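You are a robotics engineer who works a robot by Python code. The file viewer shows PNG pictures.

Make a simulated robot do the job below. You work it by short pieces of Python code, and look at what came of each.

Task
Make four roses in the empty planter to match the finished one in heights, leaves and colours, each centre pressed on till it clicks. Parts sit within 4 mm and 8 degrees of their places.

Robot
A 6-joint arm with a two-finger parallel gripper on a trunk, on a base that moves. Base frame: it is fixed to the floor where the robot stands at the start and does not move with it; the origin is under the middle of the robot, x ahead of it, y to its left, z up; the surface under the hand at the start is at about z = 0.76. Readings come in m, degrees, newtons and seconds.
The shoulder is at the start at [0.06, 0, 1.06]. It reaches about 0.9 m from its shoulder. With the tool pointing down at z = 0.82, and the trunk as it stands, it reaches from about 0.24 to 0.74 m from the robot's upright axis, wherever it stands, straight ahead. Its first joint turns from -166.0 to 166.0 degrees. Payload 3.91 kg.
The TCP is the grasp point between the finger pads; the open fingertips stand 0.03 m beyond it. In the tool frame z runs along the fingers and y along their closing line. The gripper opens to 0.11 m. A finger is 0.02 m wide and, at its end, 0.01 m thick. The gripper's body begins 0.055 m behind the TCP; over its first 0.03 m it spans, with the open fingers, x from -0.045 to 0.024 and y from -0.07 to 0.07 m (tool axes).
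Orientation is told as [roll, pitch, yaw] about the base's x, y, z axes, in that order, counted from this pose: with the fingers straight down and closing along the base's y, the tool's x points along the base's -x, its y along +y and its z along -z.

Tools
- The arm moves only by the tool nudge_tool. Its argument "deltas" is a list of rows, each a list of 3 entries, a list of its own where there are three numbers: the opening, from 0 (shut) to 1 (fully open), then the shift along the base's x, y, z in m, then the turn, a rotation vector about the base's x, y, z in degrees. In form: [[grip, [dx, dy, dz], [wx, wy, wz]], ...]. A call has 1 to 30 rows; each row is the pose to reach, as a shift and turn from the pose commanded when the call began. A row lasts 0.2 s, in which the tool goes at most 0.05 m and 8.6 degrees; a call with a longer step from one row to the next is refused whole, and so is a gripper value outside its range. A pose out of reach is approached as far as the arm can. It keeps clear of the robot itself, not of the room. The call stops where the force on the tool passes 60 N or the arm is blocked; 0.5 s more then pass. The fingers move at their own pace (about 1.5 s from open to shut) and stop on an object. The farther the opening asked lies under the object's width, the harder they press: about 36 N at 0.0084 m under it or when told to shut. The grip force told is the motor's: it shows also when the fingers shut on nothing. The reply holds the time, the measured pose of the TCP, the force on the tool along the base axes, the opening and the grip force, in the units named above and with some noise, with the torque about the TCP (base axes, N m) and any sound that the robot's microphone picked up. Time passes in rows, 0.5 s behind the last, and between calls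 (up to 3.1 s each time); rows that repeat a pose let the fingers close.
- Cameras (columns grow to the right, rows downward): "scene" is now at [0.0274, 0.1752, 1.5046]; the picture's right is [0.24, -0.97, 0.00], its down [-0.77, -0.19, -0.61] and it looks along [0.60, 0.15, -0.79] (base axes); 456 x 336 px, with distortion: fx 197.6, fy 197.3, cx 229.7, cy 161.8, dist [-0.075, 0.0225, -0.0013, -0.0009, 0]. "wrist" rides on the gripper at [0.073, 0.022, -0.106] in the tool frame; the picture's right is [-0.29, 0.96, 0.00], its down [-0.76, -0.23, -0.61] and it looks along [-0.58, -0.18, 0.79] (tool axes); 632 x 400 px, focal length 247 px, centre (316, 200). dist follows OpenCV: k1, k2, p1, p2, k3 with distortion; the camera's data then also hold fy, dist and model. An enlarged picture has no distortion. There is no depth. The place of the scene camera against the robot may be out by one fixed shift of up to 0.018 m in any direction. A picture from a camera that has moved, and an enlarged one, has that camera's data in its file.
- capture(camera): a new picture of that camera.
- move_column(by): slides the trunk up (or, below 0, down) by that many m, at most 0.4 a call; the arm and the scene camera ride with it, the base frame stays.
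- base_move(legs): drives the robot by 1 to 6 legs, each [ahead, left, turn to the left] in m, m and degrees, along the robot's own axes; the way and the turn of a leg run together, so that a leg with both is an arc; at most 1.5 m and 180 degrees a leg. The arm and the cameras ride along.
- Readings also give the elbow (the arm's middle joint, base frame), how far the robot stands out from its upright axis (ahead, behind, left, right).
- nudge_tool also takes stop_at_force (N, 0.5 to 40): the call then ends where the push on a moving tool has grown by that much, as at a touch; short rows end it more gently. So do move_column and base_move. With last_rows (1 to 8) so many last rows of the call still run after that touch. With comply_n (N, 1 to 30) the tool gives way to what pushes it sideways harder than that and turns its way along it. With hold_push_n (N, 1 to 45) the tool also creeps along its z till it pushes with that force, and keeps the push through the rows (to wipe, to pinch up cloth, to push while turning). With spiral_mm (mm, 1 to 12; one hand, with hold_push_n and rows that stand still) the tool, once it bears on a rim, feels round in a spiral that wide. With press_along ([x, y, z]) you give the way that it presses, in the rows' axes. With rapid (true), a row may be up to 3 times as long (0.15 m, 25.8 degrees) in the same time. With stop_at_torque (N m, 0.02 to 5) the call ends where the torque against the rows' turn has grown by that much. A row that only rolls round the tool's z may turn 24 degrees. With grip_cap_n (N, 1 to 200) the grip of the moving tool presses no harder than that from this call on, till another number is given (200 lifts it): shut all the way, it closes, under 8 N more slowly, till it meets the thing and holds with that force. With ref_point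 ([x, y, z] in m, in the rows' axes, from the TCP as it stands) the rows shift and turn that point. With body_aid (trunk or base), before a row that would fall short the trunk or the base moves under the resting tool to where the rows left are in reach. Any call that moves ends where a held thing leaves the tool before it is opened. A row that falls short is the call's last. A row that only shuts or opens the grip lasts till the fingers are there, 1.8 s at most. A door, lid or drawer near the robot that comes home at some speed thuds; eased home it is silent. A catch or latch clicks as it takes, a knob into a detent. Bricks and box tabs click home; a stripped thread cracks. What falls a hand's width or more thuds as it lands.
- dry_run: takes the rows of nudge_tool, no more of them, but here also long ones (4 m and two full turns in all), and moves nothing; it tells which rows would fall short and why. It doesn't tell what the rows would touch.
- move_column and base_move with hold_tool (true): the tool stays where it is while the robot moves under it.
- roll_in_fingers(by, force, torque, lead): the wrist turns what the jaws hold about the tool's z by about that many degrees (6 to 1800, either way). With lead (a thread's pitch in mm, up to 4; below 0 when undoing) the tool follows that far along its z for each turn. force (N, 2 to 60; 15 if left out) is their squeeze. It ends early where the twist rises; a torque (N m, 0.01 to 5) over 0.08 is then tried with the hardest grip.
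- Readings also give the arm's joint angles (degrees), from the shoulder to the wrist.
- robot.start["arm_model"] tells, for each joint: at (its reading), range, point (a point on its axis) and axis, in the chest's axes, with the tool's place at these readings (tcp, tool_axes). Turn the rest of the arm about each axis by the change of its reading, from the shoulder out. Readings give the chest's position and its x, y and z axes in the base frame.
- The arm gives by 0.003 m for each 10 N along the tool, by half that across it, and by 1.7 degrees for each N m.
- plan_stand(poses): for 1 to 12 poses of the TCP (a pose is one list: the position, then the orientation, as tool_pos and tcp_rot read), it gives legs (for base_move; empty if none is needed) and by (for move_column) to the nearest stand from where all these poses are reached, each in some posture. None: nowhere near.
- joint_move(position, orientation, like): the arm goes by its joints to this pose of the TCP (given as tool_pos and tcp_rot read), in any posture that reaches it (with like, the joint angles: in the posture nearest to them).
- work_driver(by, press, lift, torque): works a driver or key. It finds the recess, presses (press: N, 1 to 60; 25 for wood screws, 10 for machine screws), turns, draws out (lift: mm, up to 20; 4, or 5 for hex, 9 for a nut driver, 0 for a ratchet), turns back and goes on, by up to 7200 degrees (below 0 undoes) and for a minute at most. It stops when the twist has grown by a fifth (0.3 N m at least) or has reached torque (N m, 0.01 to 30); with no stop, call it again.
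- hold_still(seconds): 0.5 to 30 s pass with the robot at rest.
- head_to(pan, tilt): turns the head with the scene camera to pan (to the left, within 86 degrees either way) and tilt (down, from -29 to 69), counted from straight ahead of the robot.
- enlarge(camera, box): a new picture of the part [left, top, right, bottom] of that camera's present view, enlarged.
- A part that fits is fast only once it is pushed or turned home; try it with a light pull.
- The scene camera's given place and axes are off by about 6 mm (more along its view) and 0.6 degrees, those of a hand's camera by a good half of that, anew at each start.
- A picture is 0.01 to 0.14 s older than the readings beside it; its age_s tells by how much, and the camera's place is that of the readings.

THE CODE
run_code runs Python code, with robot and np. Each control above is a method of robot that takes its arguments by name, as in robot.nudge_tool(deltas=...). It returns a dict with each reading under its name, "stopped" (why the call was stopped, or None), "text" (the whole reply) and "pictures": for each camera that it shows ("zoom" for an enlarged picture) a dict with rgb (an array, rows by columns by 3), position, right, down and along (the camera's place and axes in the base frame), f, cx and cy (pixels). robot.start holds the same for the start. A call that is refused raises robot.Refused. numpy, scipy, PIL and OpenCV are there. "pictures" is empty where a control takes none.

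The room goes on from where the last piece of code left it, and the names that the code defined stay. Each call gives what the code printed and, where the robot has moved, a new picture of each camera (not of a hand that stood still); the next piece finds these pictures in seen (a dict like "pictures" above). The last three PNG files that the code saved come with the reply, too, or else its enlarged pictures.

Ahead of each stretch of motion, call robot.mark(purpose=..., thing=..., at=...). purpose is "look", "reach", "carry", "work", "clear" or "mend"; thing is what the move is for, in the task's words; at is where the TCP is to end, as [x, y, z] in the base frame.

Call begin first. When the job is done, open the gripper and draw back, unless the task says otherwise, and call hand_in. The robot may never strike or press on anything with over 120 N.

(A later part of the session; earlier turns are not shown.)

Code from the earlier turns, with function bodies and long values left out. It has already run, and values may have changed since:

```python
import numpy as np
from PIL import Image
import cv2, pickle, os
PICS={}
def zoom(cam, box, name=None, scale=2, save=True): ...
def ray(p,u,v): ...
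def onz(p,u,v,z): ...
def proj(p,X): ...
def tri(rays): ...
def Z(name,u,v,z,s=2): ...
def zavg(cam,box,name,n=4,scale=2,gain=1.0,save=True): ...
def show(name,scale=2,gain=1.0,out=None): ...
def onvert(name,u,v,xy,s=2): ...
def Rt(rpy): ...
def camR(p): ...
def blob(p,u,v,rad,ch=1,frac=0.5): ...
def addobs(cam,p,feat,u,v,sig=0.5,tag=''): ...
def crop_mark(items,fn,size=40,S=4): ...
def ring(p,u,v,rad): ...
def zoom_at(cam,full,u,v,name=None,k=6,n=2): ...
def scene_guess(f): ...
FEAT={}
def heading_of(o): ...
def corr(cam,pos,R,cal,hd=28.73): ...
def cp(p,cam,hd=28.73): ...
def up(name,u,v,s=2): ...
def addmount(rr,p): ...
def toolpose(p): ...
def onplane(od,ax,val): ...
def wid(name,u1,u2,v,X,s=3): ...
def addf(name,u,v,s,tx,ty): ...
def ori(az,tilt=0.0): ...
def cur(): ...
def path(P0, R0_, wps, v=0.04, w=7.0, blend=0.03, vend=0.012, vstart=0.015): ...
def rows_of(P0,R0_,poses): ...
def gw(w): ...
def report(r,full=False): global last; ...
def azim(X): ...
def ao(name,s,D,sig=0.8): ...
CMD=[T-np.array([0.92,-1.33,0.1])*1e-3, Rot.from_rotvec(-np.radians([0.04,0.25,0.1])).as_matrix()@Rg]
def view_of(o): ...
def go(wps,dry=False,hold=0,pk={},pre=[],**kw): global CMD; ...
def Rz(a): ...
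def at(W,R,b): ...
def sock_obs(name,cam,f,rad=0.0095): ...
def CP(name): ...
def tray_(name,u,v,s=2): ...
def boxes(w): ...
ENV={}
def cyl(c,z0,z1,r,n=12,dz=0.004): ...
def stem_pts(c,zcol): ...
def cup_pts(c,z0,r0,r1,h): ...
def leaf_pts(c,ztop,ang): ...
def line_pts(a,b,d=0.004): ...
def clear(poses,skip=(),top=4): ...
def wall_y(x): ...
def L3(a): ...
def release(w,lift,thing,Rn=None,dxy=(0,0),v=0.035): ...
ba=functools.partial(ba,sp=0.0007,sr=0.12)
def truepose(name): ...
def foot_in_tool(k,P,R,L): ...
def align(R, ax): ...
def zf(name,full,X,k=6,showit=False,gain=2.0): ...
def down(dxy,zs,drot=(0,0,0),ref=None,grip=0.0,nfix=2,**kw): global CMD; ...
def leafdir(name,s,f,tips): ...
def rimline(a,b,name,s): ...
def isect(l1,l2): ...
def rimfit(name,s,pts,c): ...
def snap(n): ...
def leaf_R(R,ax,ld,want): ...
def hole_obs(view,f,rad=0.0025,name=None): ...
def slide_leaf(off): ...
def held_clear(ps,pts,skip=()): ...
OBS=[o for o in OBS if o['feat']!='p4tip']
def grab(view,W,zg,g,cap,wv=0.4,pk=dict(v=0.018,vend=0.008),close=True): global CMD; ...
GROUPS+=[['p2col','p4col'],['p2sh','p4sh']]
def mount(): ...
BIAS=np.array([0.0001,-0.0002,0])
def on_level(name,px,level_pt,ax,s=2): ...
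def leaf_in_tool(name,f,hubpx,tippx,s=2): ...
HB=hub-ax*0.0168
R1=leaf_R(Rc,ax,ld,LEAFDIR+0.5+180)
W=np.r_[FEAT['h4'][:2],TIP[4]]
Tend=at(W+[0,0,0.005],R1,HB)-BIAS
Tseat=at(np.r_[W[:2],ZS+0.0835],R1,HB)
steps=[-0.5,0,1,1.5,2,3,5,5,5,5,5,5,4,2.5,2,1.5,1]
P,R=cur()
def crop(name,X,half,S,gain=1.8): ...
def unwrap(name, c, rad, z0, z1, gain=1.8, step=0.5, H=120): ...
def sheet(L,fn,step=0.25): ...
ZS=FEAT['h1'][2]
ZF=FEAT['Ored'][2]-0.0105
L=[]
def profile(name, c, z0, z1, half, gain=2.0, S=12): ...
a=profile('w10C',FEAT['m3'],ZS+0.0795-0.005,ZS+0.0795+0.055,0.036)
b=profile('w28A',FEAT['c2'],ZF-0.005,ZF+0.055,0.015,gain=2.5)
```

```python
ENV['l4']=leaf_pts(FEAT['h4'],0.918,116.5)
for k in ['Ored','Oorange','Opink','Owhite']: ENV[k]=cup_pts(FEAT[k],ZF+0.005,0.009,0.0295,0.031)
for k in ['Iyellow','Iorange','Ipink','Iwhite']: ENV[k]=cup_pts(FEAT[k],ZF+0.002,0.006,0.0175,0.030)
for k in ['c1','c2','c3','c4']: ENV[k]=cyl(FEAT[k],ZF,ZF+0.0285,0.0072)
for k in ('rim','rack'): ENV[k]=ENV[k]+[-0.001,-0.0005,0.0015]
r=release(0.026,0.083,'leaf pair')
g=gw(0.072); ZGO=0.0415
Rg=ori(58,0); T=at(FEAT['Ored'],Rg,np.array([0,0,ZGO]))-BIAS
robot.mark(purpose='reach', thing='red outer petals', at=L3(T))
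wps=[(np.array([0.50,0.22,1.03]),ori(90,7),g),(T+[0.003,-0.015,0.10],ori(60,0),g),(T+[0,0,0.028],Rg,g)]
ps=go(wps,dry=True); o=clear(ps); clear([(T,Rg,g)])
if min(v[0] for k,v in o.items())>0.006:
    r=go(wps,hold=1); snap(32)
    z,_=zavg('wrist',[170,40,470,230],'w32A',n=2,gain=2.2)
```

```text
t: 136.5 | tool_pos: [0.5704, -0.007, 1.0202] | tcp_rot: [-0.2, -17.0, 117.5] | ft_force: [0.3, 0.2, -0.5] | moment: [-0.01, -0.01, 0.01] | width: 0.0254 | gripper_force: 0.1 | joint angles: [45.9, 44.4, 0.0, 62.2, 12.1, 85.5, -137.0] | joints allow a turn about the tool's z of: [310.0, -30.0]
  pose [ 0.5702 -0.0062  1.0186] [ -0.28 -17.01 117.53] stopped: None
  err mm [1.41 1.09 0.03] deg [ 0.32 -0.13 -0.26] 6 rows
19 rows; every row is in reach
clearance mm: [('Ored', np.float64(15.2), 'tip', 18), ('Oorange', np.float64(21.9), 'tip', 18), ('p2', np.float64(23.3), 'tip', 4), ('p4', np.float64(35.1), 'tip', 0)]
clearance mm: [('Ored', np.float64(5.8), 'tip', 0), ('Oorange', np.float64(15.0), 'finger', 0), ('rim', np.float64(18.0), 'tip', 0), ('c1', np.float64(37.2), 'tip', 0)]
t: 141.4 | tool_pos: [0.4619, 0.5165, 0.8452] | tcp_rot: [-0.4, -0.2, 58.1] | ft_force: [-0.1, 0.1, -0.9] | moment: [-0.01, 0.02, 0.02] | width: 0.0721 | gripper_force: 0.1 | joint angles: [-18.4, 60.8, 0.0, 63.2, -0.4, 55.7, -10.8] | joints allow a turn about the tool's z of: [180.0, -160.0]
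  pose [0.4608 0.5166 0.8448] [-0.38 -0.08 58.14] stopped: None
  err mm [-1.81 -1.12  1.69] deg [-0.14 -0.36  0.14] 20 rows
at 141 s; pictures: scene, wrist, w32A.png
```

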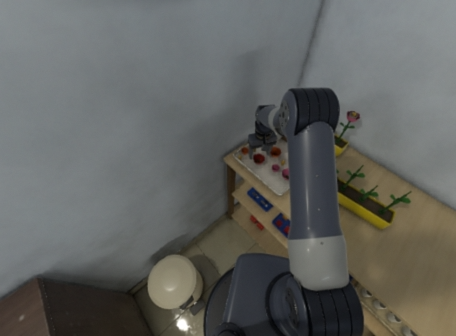

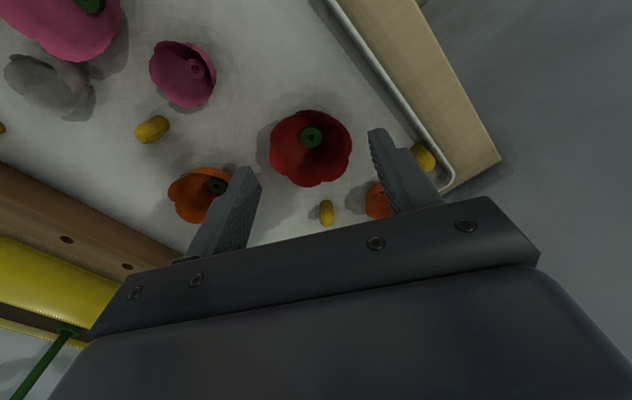

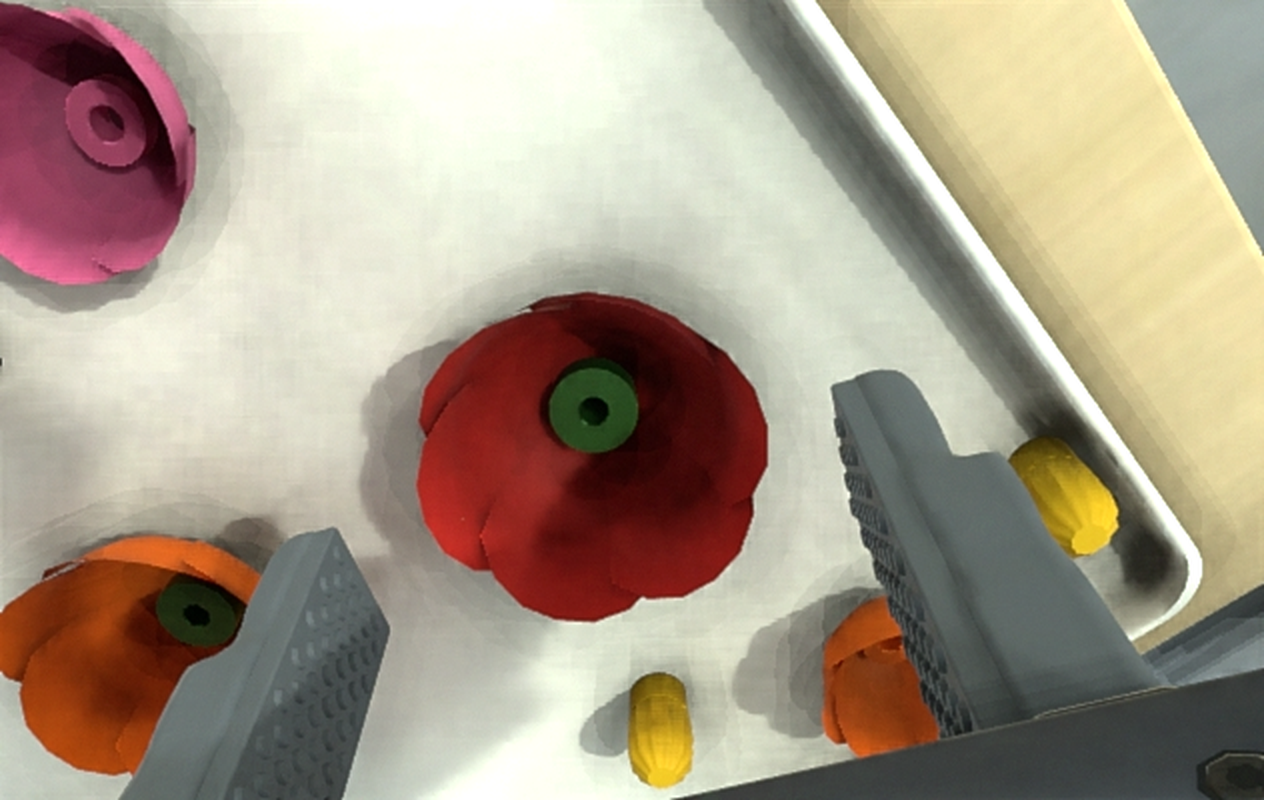

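```python
ao('w32A',2,{'Ored':(593,411),'Ipink':(107,123),'Oorange':(196,614),'c2':(661,773),'c1':(1090,541)},0.8)
ba(only=['Ored','c1','c2','Ipink'])
r=grab('w32',FEAT['Ored'],ZGO,gw(0.069),10)
snap(33); z,_=zavg('wrist',[180,20,460,230],'w33A',n=2,gain=2.4)
zf('s33A','s33',FEAT['Ored']+[0,0,0.02],showit=True)
```

```text
rms 0.51 finger rms 1.04 [0.029  0.0099]
wrist t [ 2.53  1.52 -0.01] +- [0.2  0.52 0.57]  r [-0.295  0.21   0.248] +- [0.075 0.063 0.052]
 view w3 [-0.43 -1.48 -0.35] [-0.073  0.033 -0.03 ]
 view w30 [-0.12 -0.11  0.1 ] [-0.025 -0.026  0.008]
 view w32 [0.07 0.17 0.03] [ 0.029 -0.046  0.046]
 view w5 [0.38 0.14 0.1 ] [ 0.016 -0.052  0.014]
 view w6 [-0.58  0.44 -0.1 ] [ 0.056  0.064 -0.002]
 view w7 [ 0.42 -0.14  0.24] [ 0.004 -0.027 -0.027]
 view w8 [0.29 0.66 0.32] [0.041 0.009 0.06 ]
 view w9 [ 0.58 -0.26  0.26] [-0.013 -0.056 -0.027]
Ipink [0.4768 0.4316 0.7734] [0.29 0.31 0.84]
Ored [0.4629 0.5176 0.7737] [0.32 0.31 0.79]
c1 [0.4175 0.5939 0.7917] [0.42 0.45 0.82]
c2 [0.5093 0.5762 0.7916] [0.37 0.39 0.8 ]
  res w16A p3col [0.4 2.9]
true-cmd [-1.6961 -0.8444  1.7908] shift [  0.6033   0.3744 -28.6406]
clearance mm: [('Ored', np.float64(4.4), 'tip', 1), ('Oorange', np.float64(15.5), 'finger', 2), ('rim', np.float64(19.4), 'tip', 2), ('c1', np.float64(37.9), 'finger', 2)]
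t: 143.6 | tool_pos: [0.4627, 0.5158, 0.8161] | tcp_rot: [-0.3, -0.3, 57.6] | ft_force: [0.5, -0.2, -0.7] | mean force: [-0.18, 0.03, -0.1] | moment: [-0.01, 0.01, 0.0] | width: 0.0561 | gripper_force: 6.6 | joint angles: [-18.2, 64.0, 0.0, 62.6, -0.3, 53.0, -10.6] | joints allow a turn about the tool's z of: [180.0, -160.0]
  pose [0.4644 0.5171 0.8153] [-0.29 -0.28 57.64] stopped: None
  err [ 1.1788 -1.0087  0.7461]
at 144 s; pictures: scene, wrist, w33A.png, s33A.png
```

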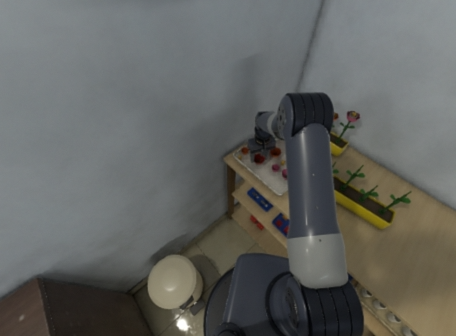

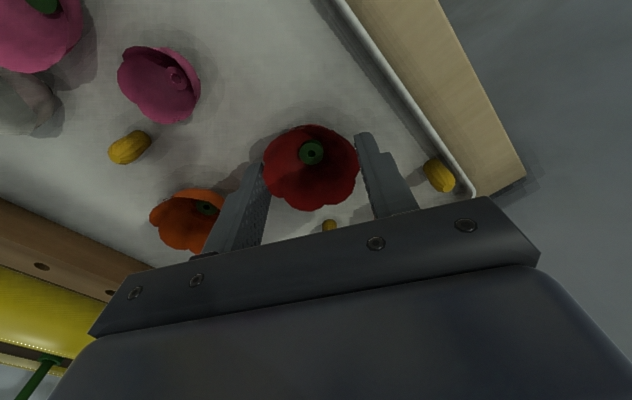

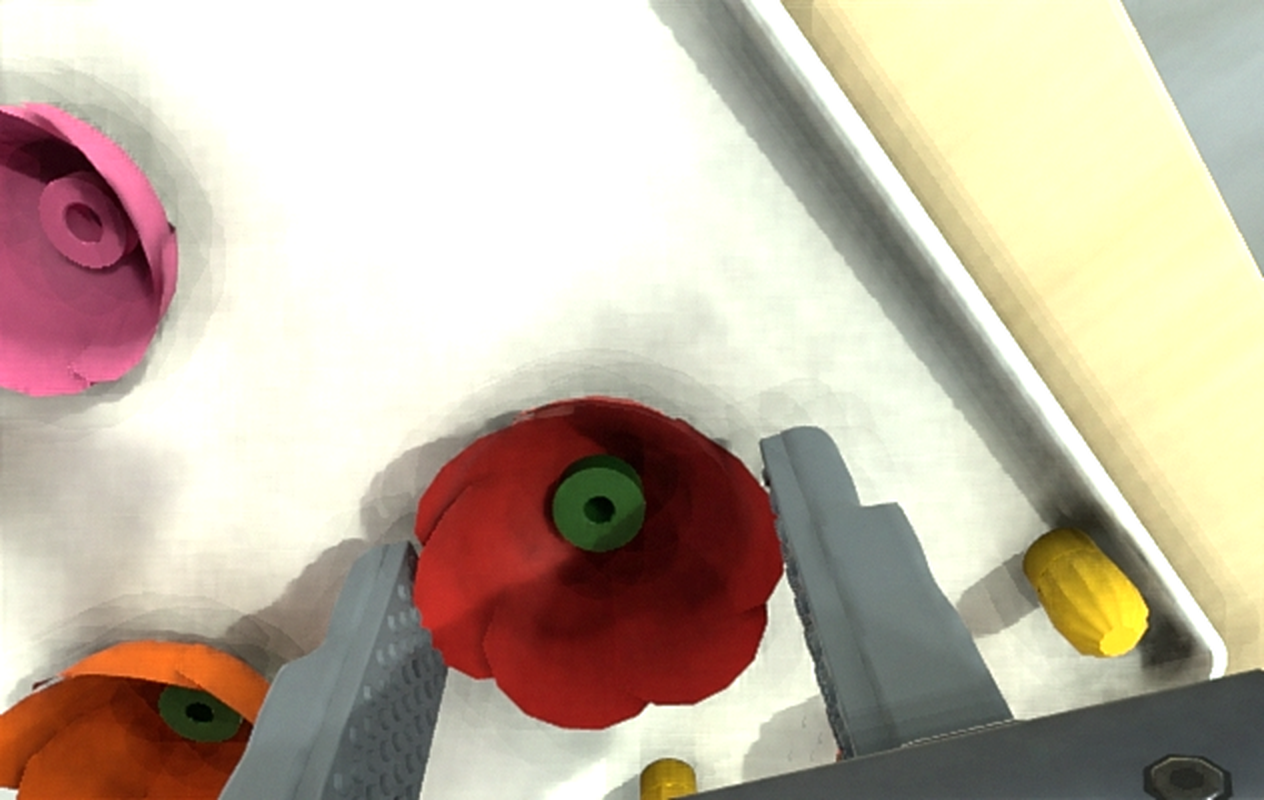

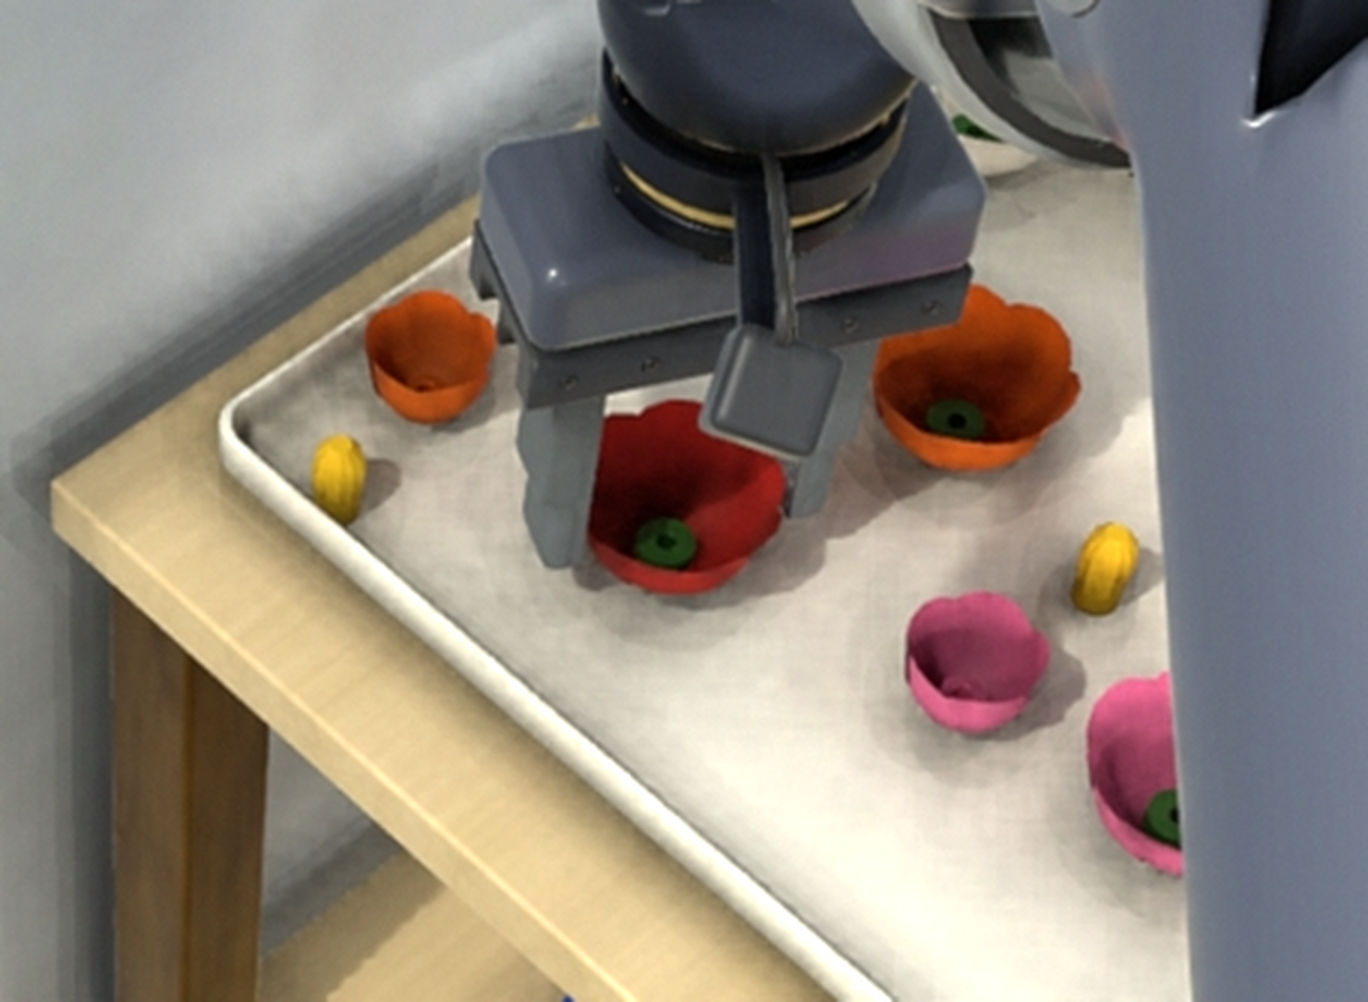

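```python
ao('w33A',2,{'Ipink':(84,222),'Oorange':(199,712),'c1':(1118,641)},0.8); ba(verbose=False)
def part_in_tool(name,f,px,s=2):
    P,R=truepose(name); q=R.T@(FEAT[f]-P); ax=R.T@np.array([0,0,1.])
    hub=on_level(name,px,q,ax,s); print('in tool',hub*1e3,'expected',q*1e3,'axis',ax); return hub,ax
hub,ax=part_in_tool('w33A','Ored',(599,510)); HB=hub-ax*0.0105; HELDW=0.056
def carry_to(k,turn,via_z,key,thing,seat,lift=0.05,via=None,hover=0.004,pts=None,opening=0.07,run=True):
    global Tend,Tseat,R1,W,ZS
    ZS=FEAT['h1'][2]; ZT=ZS+(0.1055 if k in(1,3) else 0.1555); W=np.r_[FEAT['h%d'%k][:2],ZT]
    P0,Rc=CMD; R1=align(Rz(turn)@Rc,ax)
    Tend=at(W+[0,0,hover],R1,HB)-BIAS; Tseat=at(W+[0,0,-0.026+seat],R1,HB)
    if key in ENV: del ENV[key]
    V=(P0+Tend)/2 if via is None else np.array(via,float); V[2]=via_z
    a=Tend-V; a[2]=0; a/=np.linalg.norm(a)
    wps=[(P0+[0,0,lift],Rc,0),(V,Rz(turn/2)@Rc,0),(Tend-a*0.008+[0,0,0.03],R1,0),(Tend,R1,0)]
    ps=go(wps,dry=True); o=clear(ps); clear([(Tseat,R1,gw(opening))]); o2=held_clear(ps[1:],pts)
    if not run: return
    assert min(v[0] for v in o.values())>0.004 and min(o2.values())>0.003
    robot.mark(purpose='carry', thing=thing, at=L3(Tseat))
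    return go(wps,hold=2)
def cup_tool(r0,r1,h):
    e1=np.cross([0,1.,0],ax); e1/=np.linalg.norm(e1); e2=np.cross(ax,e1)
    return np.array([HB+ax*h*t+(r0+(r1-r0)*np.sqrt(t))*(np.cos(a)*e1+np.sin(a)*e2) for t in np.linspace(0,1,6) for a in np.arange(0,6.28,0.3)]+[HB])
r=carry_to(1,2.5,0.975,'Ored','red outer petals',0,pts=cup_tool(0.008,0.0295,0.036))
snap(34)
z,_=zavg('wrist',[180,20,460,230],'w34A',n=2,gain=2.4)
zf('s34A','s34',W-[0,0,0.02],showit=True)
```

```text
in tool [-0.4085  0.1685 41.9971] expected [-0.4403  0.7264 41.995 ] axis [-0.0039 -0.0039 -1.    ]
13 rows; every row is in reach
clearance mm: [('Oorange', np.float64(24.5), 'tip', 0), ('rim', np.float64(33.9), 'tip', 0), ('p1', np.float64(36.6), 'tip', 12), ('Iorange', np.float64(40.8), 'tip', 0)]
clearance mm: [('p1', np.float64(32.2), 'tip', 0), ('l2', np.float64(38.7), 'tip', 0), ('l1', np.float64(48.0), 'tip', 0), ('p2', np.float64(52.2), 'body', 0)]
held part clearance mm: [('p1', 4.5), ('l2', 34.1), ('Oorange', 46.7), ('p2', 48.7)]
t: 147.3 | tool_pos: [0.5585, 0.2381, 0.9788] | tcp_rot: [-0.3, -0.2, 60.1] | ft_force: [0.0, 0.3, 0.3] | mean force: [-0.11, 0.07, -0.13] | moment: [-0.01, 0.0, 0.02] | width: 0.0561 | gripper_force: 6.8 | joint angles: [13.0, 40.2, 0.0, 75.5, 0.0, 63.9, -44.5] | joints allow a turn about the tool's z of: [210.0, -120.0]
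  pose [0.5595 0.2398 0.979 ] [-0.25 -0.18 60.13] stopped: None
  err mm [-0.13  2.71 -0.54] deg [-0.05  0.   -0.37] 15 rows
at 147 s; pictures: scene, wrist, w34A.png, s34A.png
```

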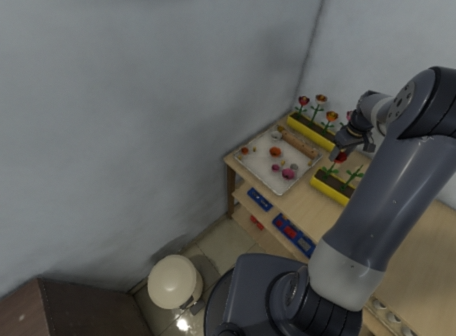

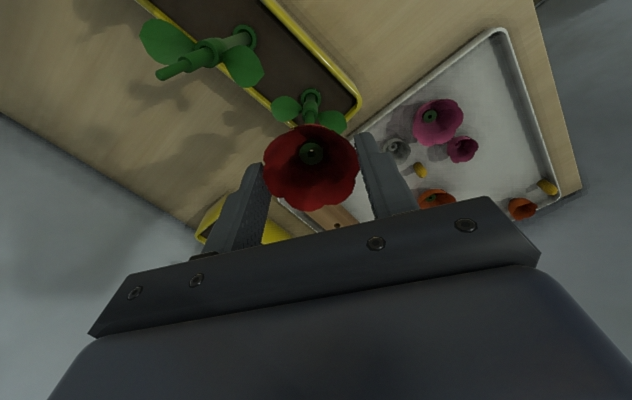

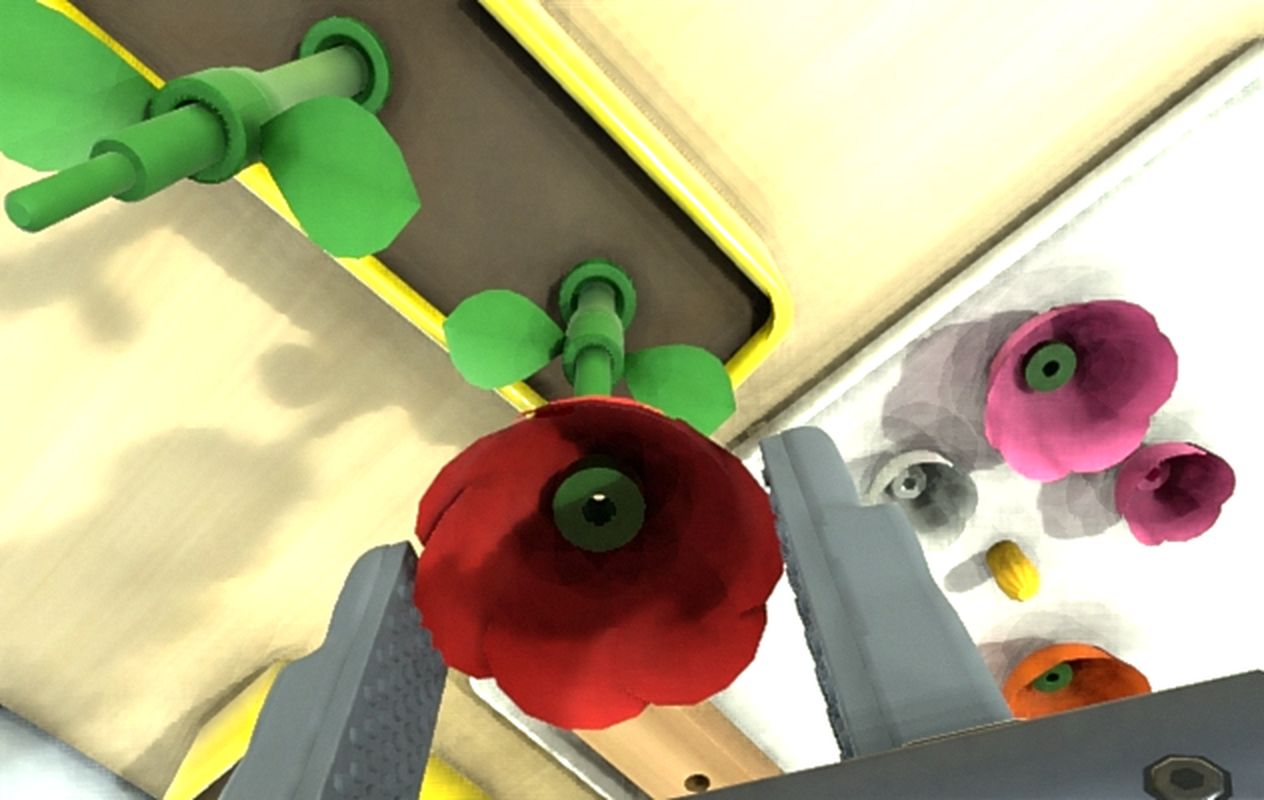

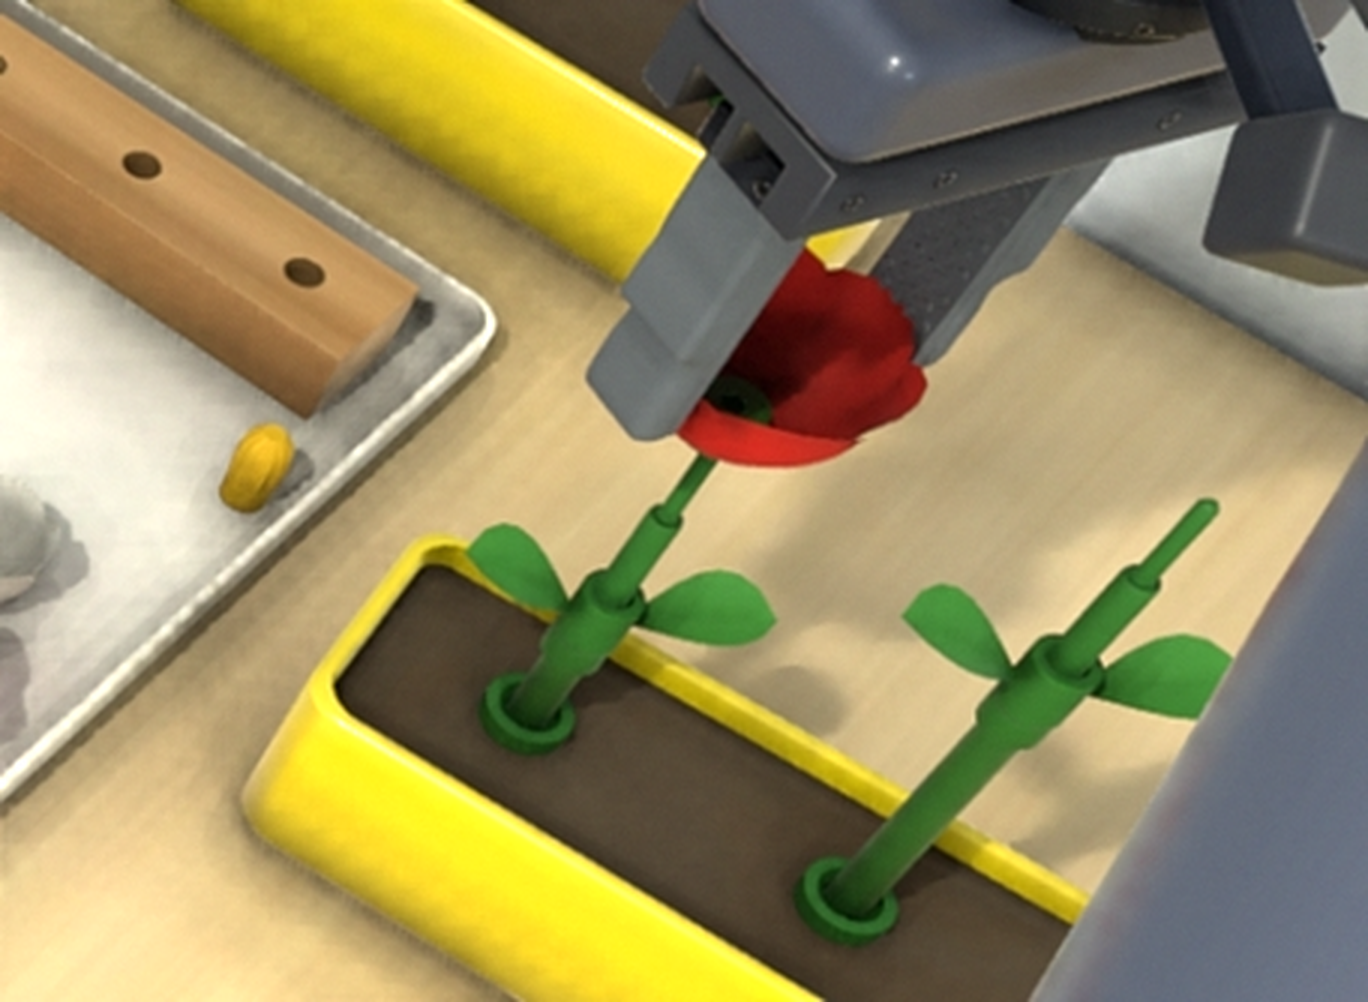

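```python
ao('w34A',2,{'h1':(597,300),'h2':(343,68),'p2sh':(113,170),'p2tip':(28,209),'Opink':(1051,367),'Iwhite':(908,483),'Oorange':(1053,677),'s4hole':(697,783)},0.8)
ao('s34A',3,{'p2tip':(1208,509),'p2sh':(1143,579),'p1sh':(665,518),'s4hole':(304,272),'s3hole':(141,164)},0.7)
GROUPS+=[['p2tip','p4tip']]
ba(only=['p1tip','p1sh','p2tip','p2sh','h1','h2'])
def offsets(view,k,scene=None,px=None,lvl=None):
    Pt,Rt_=truepose(view); F=[FEAT[f][:2] for f in ('h%d'%k,'p%dsh'%k,'p%dtip'%k)]
    A=np.r_[np.mean(F,0),FEAT['p%dtip'%k][2]+0.002]
    off=Pt+Rt_@HB-A; offc=CMD[0]+BIAS+CMD[1]@HB-A
    print('true-cmd',((Pt-CMD[0])*1e3).round(2),'offset seen',(off*1e3).round(2),'commanded',(offc*1e3).round(2))
    if scene: 
        X=Pt+Rt_@hub; print('scene: predicted',proj(CP(scene),X)*3+1,'seen',px,'-> diff mm',((Z(scene,*px,X[2],3)-X)*1e3).round(2))
    return off,offc
off,offc=offsets('w34',1,'s34A',(733,402))
```

```text
rms 2.98 finger rms 1.07 [0.0292 0.0099]
wrist t [2.46 1.41 0.11] +- [0.2  0.51 0.56]  r [-0.288  0.233  0.269] +- [0.072 0.061 0.05 ]
 view w32 [ 0.22  0.24 -0.12] [ 0.035 -0.063  0.018]
 view w33 [-1.05 -0.35  0.51] [-0.008  0.08   0.027]
 view w34 [-0.02 -0.32 -0.13] [-0.027  0.098 -0.1  ]
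 view w5 [0.36 0.16 0.09] [ 0.019 -0.05   0.015]
 view w6 [-0.59  0.48 -0.09] [0.06  0.065 0.   ]
 view w7 [ 0.48 -0.09  0.26] [-0.    -0.035 -0.02 ]
 view w8 [0.27 0.69 0.35] [0.039 0.01  0.069]
 view w9 [ 0.57 -0.21  0.27] [-0.009 -0.056 -0.025]
h1 [0.56   0.2374 0.8176] [0.24 0.22 0.78]
h2 [0.5619 0.1575 0.8177] [0.25 0.22 0.78]
p1sh [0.5602 0.2375 0.8963] [0.46 0.31 0.87]
p1tip [0.5601 0.2374 0.9205] [0.55 0.36 0.96]
p2sh [0.5626 0.1575 0.9466] [0.51 0.34 0.88]
p2tip [0.5619 0.158  0.9711] [0.56 0.37 0.9 ]
  res w16A p3col [0.4 2.9]
  res w34A s4hole [-51.8 -45.9]
true-cmd [-0.24  2.24 -0.79] offset seen [-0.5   2.31  3.72] commanded [-0.07 -0.06  4.5 ]
scene: predicted [[733.0508 403.7531]] seen (733, 402) -> diff mm [0.48 0.17 0.  ]
at 147 s; pictures: none, as the robot has not moved
```

```python
OBS=[o for o in OBS if not(o['tag']=='w34A' and o['feat']=='s4hole')]
r=down([0.0001,-0.0002],-np.cumsum([0.5,0.5,0.5,0.5,0.5])*1e-3)
snap(35); z,_=zavg('wrist',[180,20,460,230],'w35A',n=2,gain=2.4,save=False)
def track(src,dst,pts,s=2,half=14):
    # follow marked points from one picture to another with the same box
    A=PICS[src]['rgb'].astype(np.float32); B=PICS[dst]['rgb'].astype(np.float32); out={}
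    for f,(u,v) in pts.items():
        u0,v0=(u+.5)/s-.5,(v+.5)/s-.5
        t=cv2.getRectSubPix(A,(2*half+1,2*half+1),(u0,v0)); S=20
        w=cv2.getRectSubPix(B,(2*(half+S)+1,2*(half+S)+1),(u0,v0))
        m=cv2.matchTemplate(w,t,cv2.TM_CCOEFF_NORMED); j,i=np.unravel_index(m.argmax(),m.shape)
        dx=(m[j,i-1]-m[j,i+1])/(2*(m[j,i-1]-2*m[j,i]+m[j,i+1])); dy=(m[j-1,i]-m[j+1,i])/(2*(m[j-1,i]-2*m[j,i]+m[j+1,i]))
        out[f]=(u+s*(i+dx-S),v+s*(j+dy-S))
    return out
D=track('w34A','w35A',{'h1':(597,300),'h2':(343,68),'p2sh':(113,170),'Opink':(1051,367),'Iwhite':(908,483)}); print(D)
ao('w35A',2,D,0.8); ba(verbose=False)
off,offc=offsets('w35',1)
```

```text
t: 148.6 | tool_pos: [0.5593, 0.2372, 0.9781] | tcp_rot: [-0.3, -0.2, 60.1] | ft_force: [-0.6, -0.1, 0.0] | moment: [-0.02, 0.03, -0.01] | width: 0.0561 | gripper_force: 7.3 | joint angles: [13.1, 40.3, 0.0, 75.5, 0.0, 63.8, -44.6] | joints allow a turn about the tool's z of: [210.0, -120.0]
  pose [0.56   0.2383 0.9777] [-0.25 -0.23 60.21] stopped: None
  err mm [0.24 1.38 0.63] deg [-0.01 -0.02 -0.29] 5 rows
{'h1': (np.float64(600.6526832580566), np.float64(302.1912916749716)), 'h2': (np.float64(346.0469123721123), np.float64(69.57059866189957)), 'p2sh': (np.float64(117.48899674415588), np.float64(174.08006788790226)), 'Opink': (np.float64(1055.0678844675422), np.float64(368.7464843392372)), 'Iwhite': (np.float64(911.3411948680878), np.float64(485.06952864676714))}
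true-cmd [-0.12  1.56  0.86] offset seen [-0.24  1.5   2.96] commanded [-0.03 -0.28  2.1 ]
at 149 s; pictures: scene, wrist, 461_zoom.png, 462_zoom.png
```

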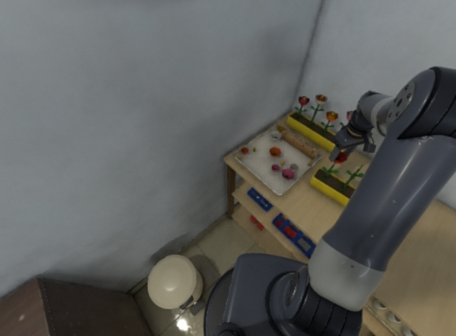

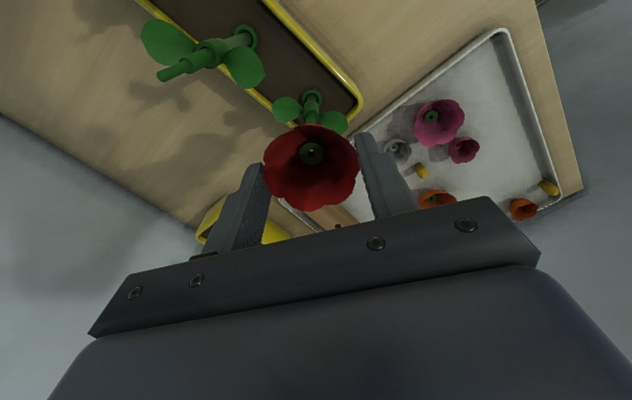

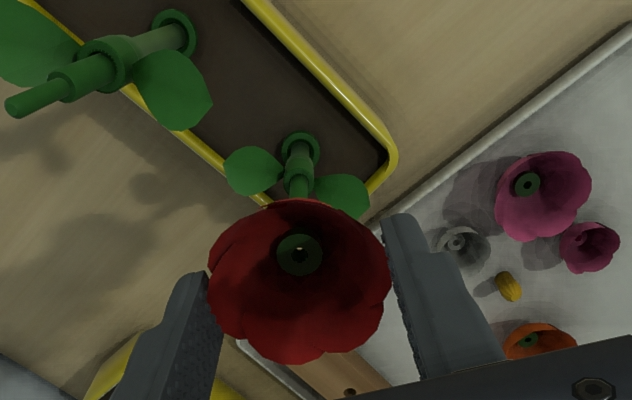

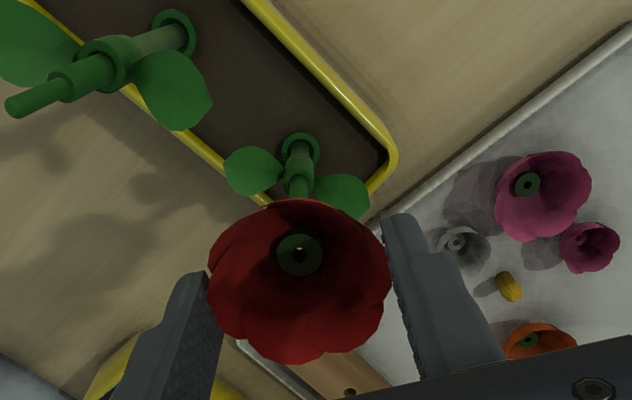

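```python
def lower(off,offc,depth,w=0.7,force=2.5,extra=1.5):
    o=w*off+(1-w)*offc; h=o[2]*1e3
    st=[0.3,max(0.2,h-1.5)]+[1.5]*4; rem=h+depth+extra-sum(st)
    tail=[2,1.5,1] if rem>6 else []
    n=int(np.ceil((rem-sum(tail))/4)); st+=[(rem-sum(tail))/n]*n+tail
    r=down(-o[:2],-np.cumsum(st)*1e-3,stop_at_force=force)
    P,R=cur(); print('part bottom above socket top, mm',((P+R@HB)[2]-ZS)*1e3,(P+R@HB)); return r
r=lower(off,offc,26)
snap(36); z,_=zavg('wrist',[235,105,385,215],'w36A',n=2,gain=3)
```

```text
t: 151.9 | tool_pos: [0.5607, 0.2352, 0.9491] | tcp_rot: [-0.2, -0.2, 60.1] | ft_force: [0.2, 0.4, -1.6] | moment: [-0.01, 0.0, 0.02] | width: 0.0561 | gripper_force: 6.6 | joint angles: [13.3, 42.8, 0.0, 76.9, 0.0, 59.9, -44.8] | joints allow a turn about the tool's z of: [210.0, -120.0] | stopped in row 14: the force on the tool changed by as much as was asked; the commanded pose now lies on the row's line, as far along as the tool got
  pose [0.5596 0.2374 0.9482] [-0.34 -0.24 60.23] stopped: stopped in row 14: the force on the tool changed by as much as was asked; the commanded pose now lies on the row's line, as far along as the tool got
  err mm [-0.3   1.49  1.38] deg [-0.05 -0.11 -0.27] 14 rows
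part bottom above socket top, mm 78.17832049228014 [0.56   0.2379 0.8957]
at 152 s; pictures: scene, wrist, w36A.png
```

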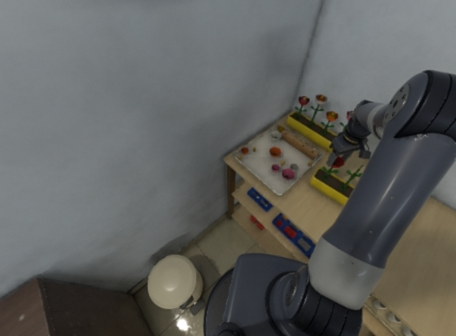

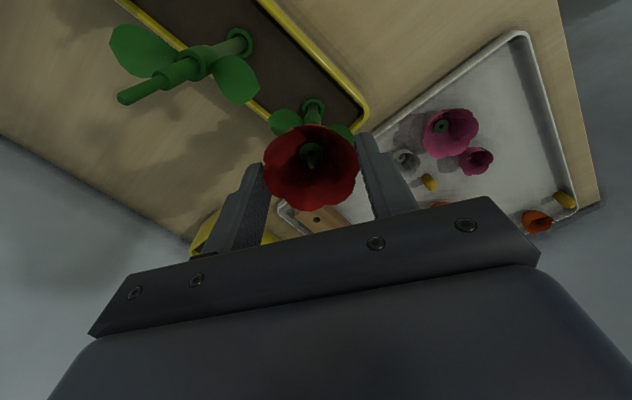

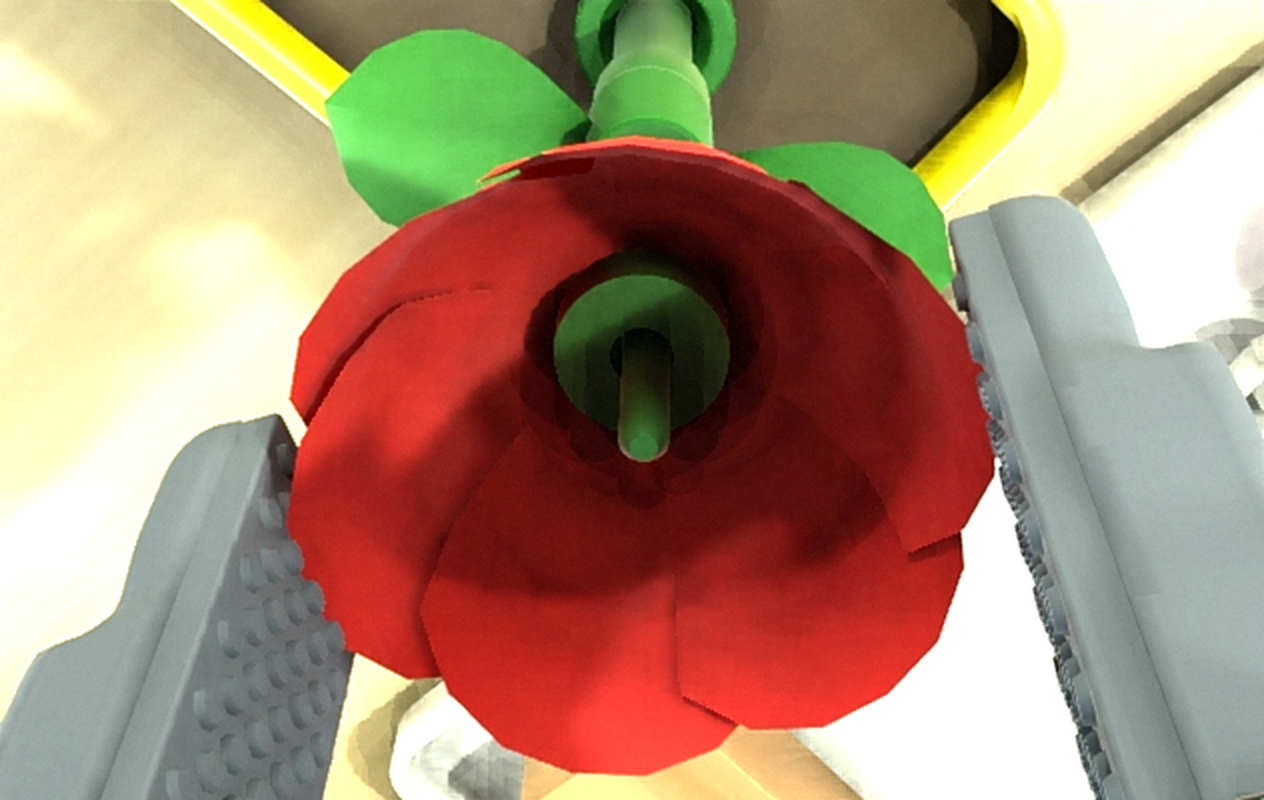

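```python
ENV['o1']=cup_pts(FEAT['h1'],ZS+0.084,0.009,0.0295,0.031)
r=release(0.07,0.035,'red outer petals')
g=gw(0.072)
Rg=ori(72.5,0); T=at(FEAT['Oorange'],Rg,np.array([0,0,ZGO]))-BIAS
robot.mark(purpose='reach', thing='orange outer petals', at=L3(T))
wps=[(np.array([0.556,0.33,0.99]),ori(65,0),g),(T+[0,-0.01,0.10],Rg,g),(T+[0,0,0.028],Rg,g)]
ps=go(wps,dry=True); o=clear(ps); clear([(T,Rg,g)])
if min(v[0] for k,v in o.items())>0.006:
    r=go(wps,hold=1); snap(37)
    z,_=zavg('wrist',[170,10,470,230],'w37A',n=2,gain=2.2)
```

```text
t: 153.4 | tool_pos: [0.561, 0.2342, 0.9852] | tcp_rot: [-0.2, -0.2, 60.1] | ft_force: [0.1, -0.8, 0.7] | moment: [-0.01, 0.02, 0.02] | width: 0.0699 | gripper_force: 0.0 | joint angles: [13.3, 39.7, 0.0, 75.0, 0.0, 64.9, -44.8] | joints allow a turn about the tool's z of: [210.0, -120.0]
  pose [0.5596 0.2353 0.986 ] [-0.18 -0.1  60.18] stopped: None
  err mm [-0.33 -0.63  2.76] deg [-0.09  0.1  -0.32] 4 rows
11 rows; every row is in reach
clearance mm: [('Oorange', np.float64(15.2), 'tip', 10), ('o1', np.float64(21.9), 'tip', 0), ('p1', np.float64(40.6), 'tip', 0), ('Ipink', np.float64(49.4), 'tip', 10)]
clearance mm: [('Oorange', np.float64(6.0), 'tip', 0), ('Ipink', np.float64(46.0), 'tip', 0), ('Owhite', np.float64(50.3), 'finger', 0), ('c3', np.float64(54.4), 'tip', 0)]
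t: 156.1 | tool_pos: [0.5512, 0.4834, 0.844] | tcp_rot: [-0.1, 0.0, 72.1] | ft_force: [-0.8, -0.1, 0.2] | moment: [-0.02, 0.01, -0.01] | width: 0.072 | gripper_force: 0.1 | joint angles: [-10.0, 67.0, 0.0, 50.1, 0.0, 62.8, -33.5] | joints allow a turn about the tool's z of: [200.0, -130.0]
  pose [0.5522 0.4851 0.8444] [-0.05  0.   72.17] stopped: None
  err mm [1.57 0.18 1.27] deg [-0.02 -0.05 -0.33] 12 rows
at 156 s; pictures: scene, wrist, w37A.png
```

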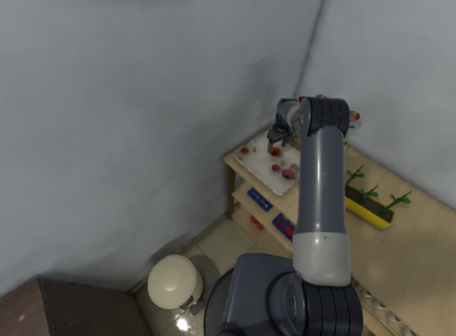

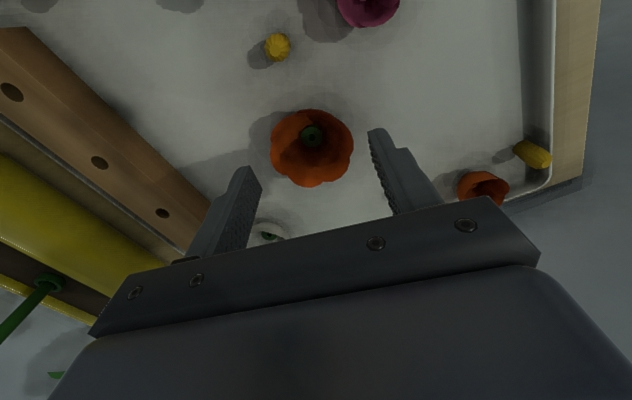

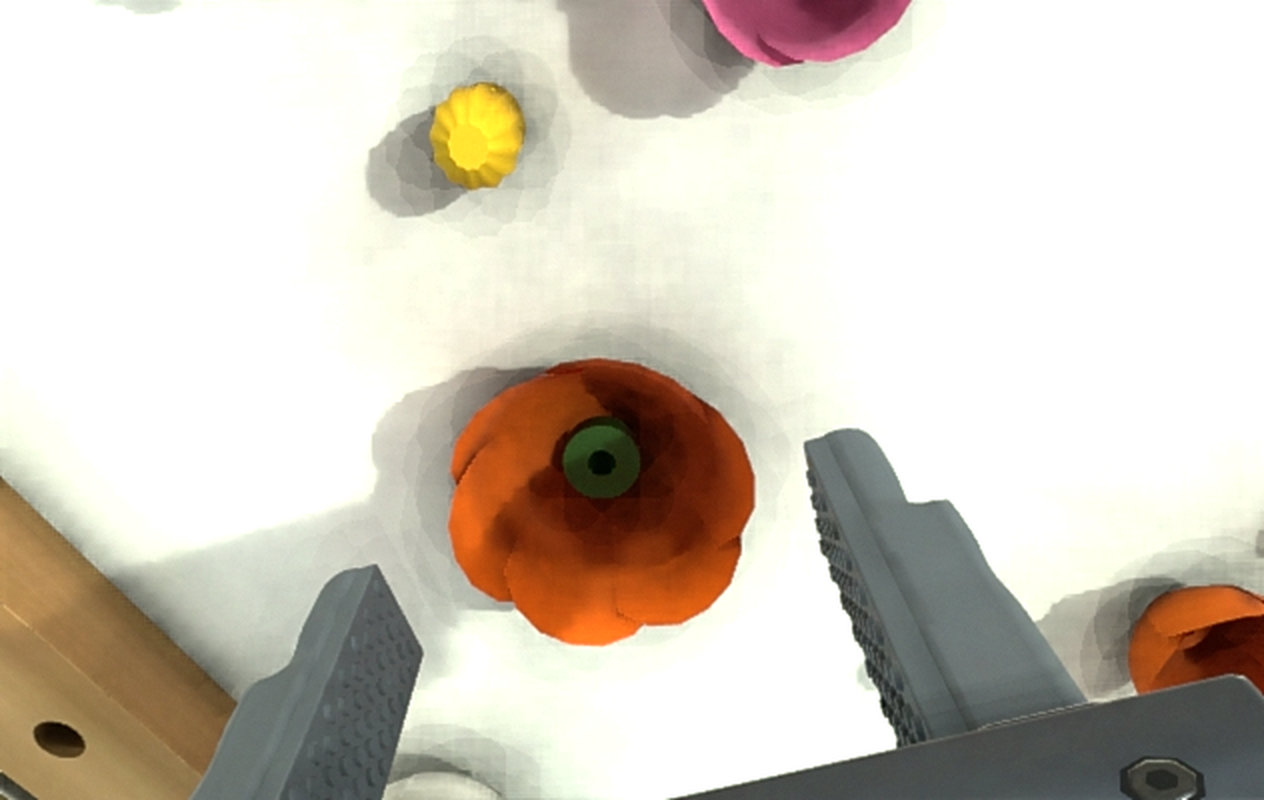

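```python
ao('w37A',2,{'Oorange':(601,462),'c3':(468,148),'s2hole':(60,739)},0.8)
ba(only=['Oorange','c3'])
r=grab('w37',FEAT['Oorange'],ZGO,gw(0.069),10,wv=0.6)
snap(38); z,_=zavg('wrist',[180,20,460,230],'w38A',n=2,gain=2.4)
```

```text
rms 0.51 finger rms 1.11 [0.0294 0.0099]
wrist t [2.55 1.25 0.16] +- [0.19 0.5  0.55]  r [-0.302  0.209  0.269] +- [0.07  0.059 0.05 ]
 view w34 [-0.27 -0.33  0.29] [0.006 0.013 0.007]
 view w35 [-0.3   0.13  0.22] [ 0.045  0.01  -0.006]
 view w37 [-1.26 -0.67 -0.31] [-0.064  0.099 -0.03 ]
 view w5 [0.37 0.17 0.09] [ 0.019 -0.05   0.015]
 view w6 [-0.59  0.48 -0.1 ] [ 0.061  0.065 -0.002]
 view w7 [ 0.56 -0.13  0.23] [-0.001 -0.038 -0.024]
 view w8 [0.3  0.69 0.3 ] [0.046 0.007 0.061]
 view w9 [ 0.59 -0.22  0.27] [-0.01  -0.058 -0.025]
Oorange [0.5508 0.4849 0.7735] [0.26 0.25 0.76]
c3 [0.5338 0.4263 0.7913] [0.28 0.27 0.77]
  res w16A p3col [0.4 2.9]
true-cmd [ 0.164  -0.6342  0.8212] shift [  0.1272   0.4018 -28.6088]
clearance mm: [('Oorange', np.float64(4.5), 'tip', 1), ('Ipink', np.float64(46.6), 'tip', 2), ('Owhite', np.float64(50.2), 'finger', 2), ('c3', np.float64(54.0), 'tip', 1)]
t: 158.6 | tool_pos: [0.5518, 0.485, 0.8146] | tcp_rot: [-0.2, 0.0, 72.3] | ft_force: [0.6, 0.2, -0.6] | mean force: [0.04, 0.06, -0.02] | moment: [0.02, 0.03, -0.02] | width: 0.0546 | gripper_force: 8.4 | joint angles: [-10.2, 70.1, 0.0, 49.2, -0.2, 60.6, -33.2] | joints allow a turn about the tool's z of: [200.0, -140.0]
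  pose [0.5501 0.4873 0.8158] [-0.1   0.08 72.14] stopped: None
  err [-0.6865  1.8845  1.2975]
at 159 s; pictures: scene, wrist, w38A.png
```

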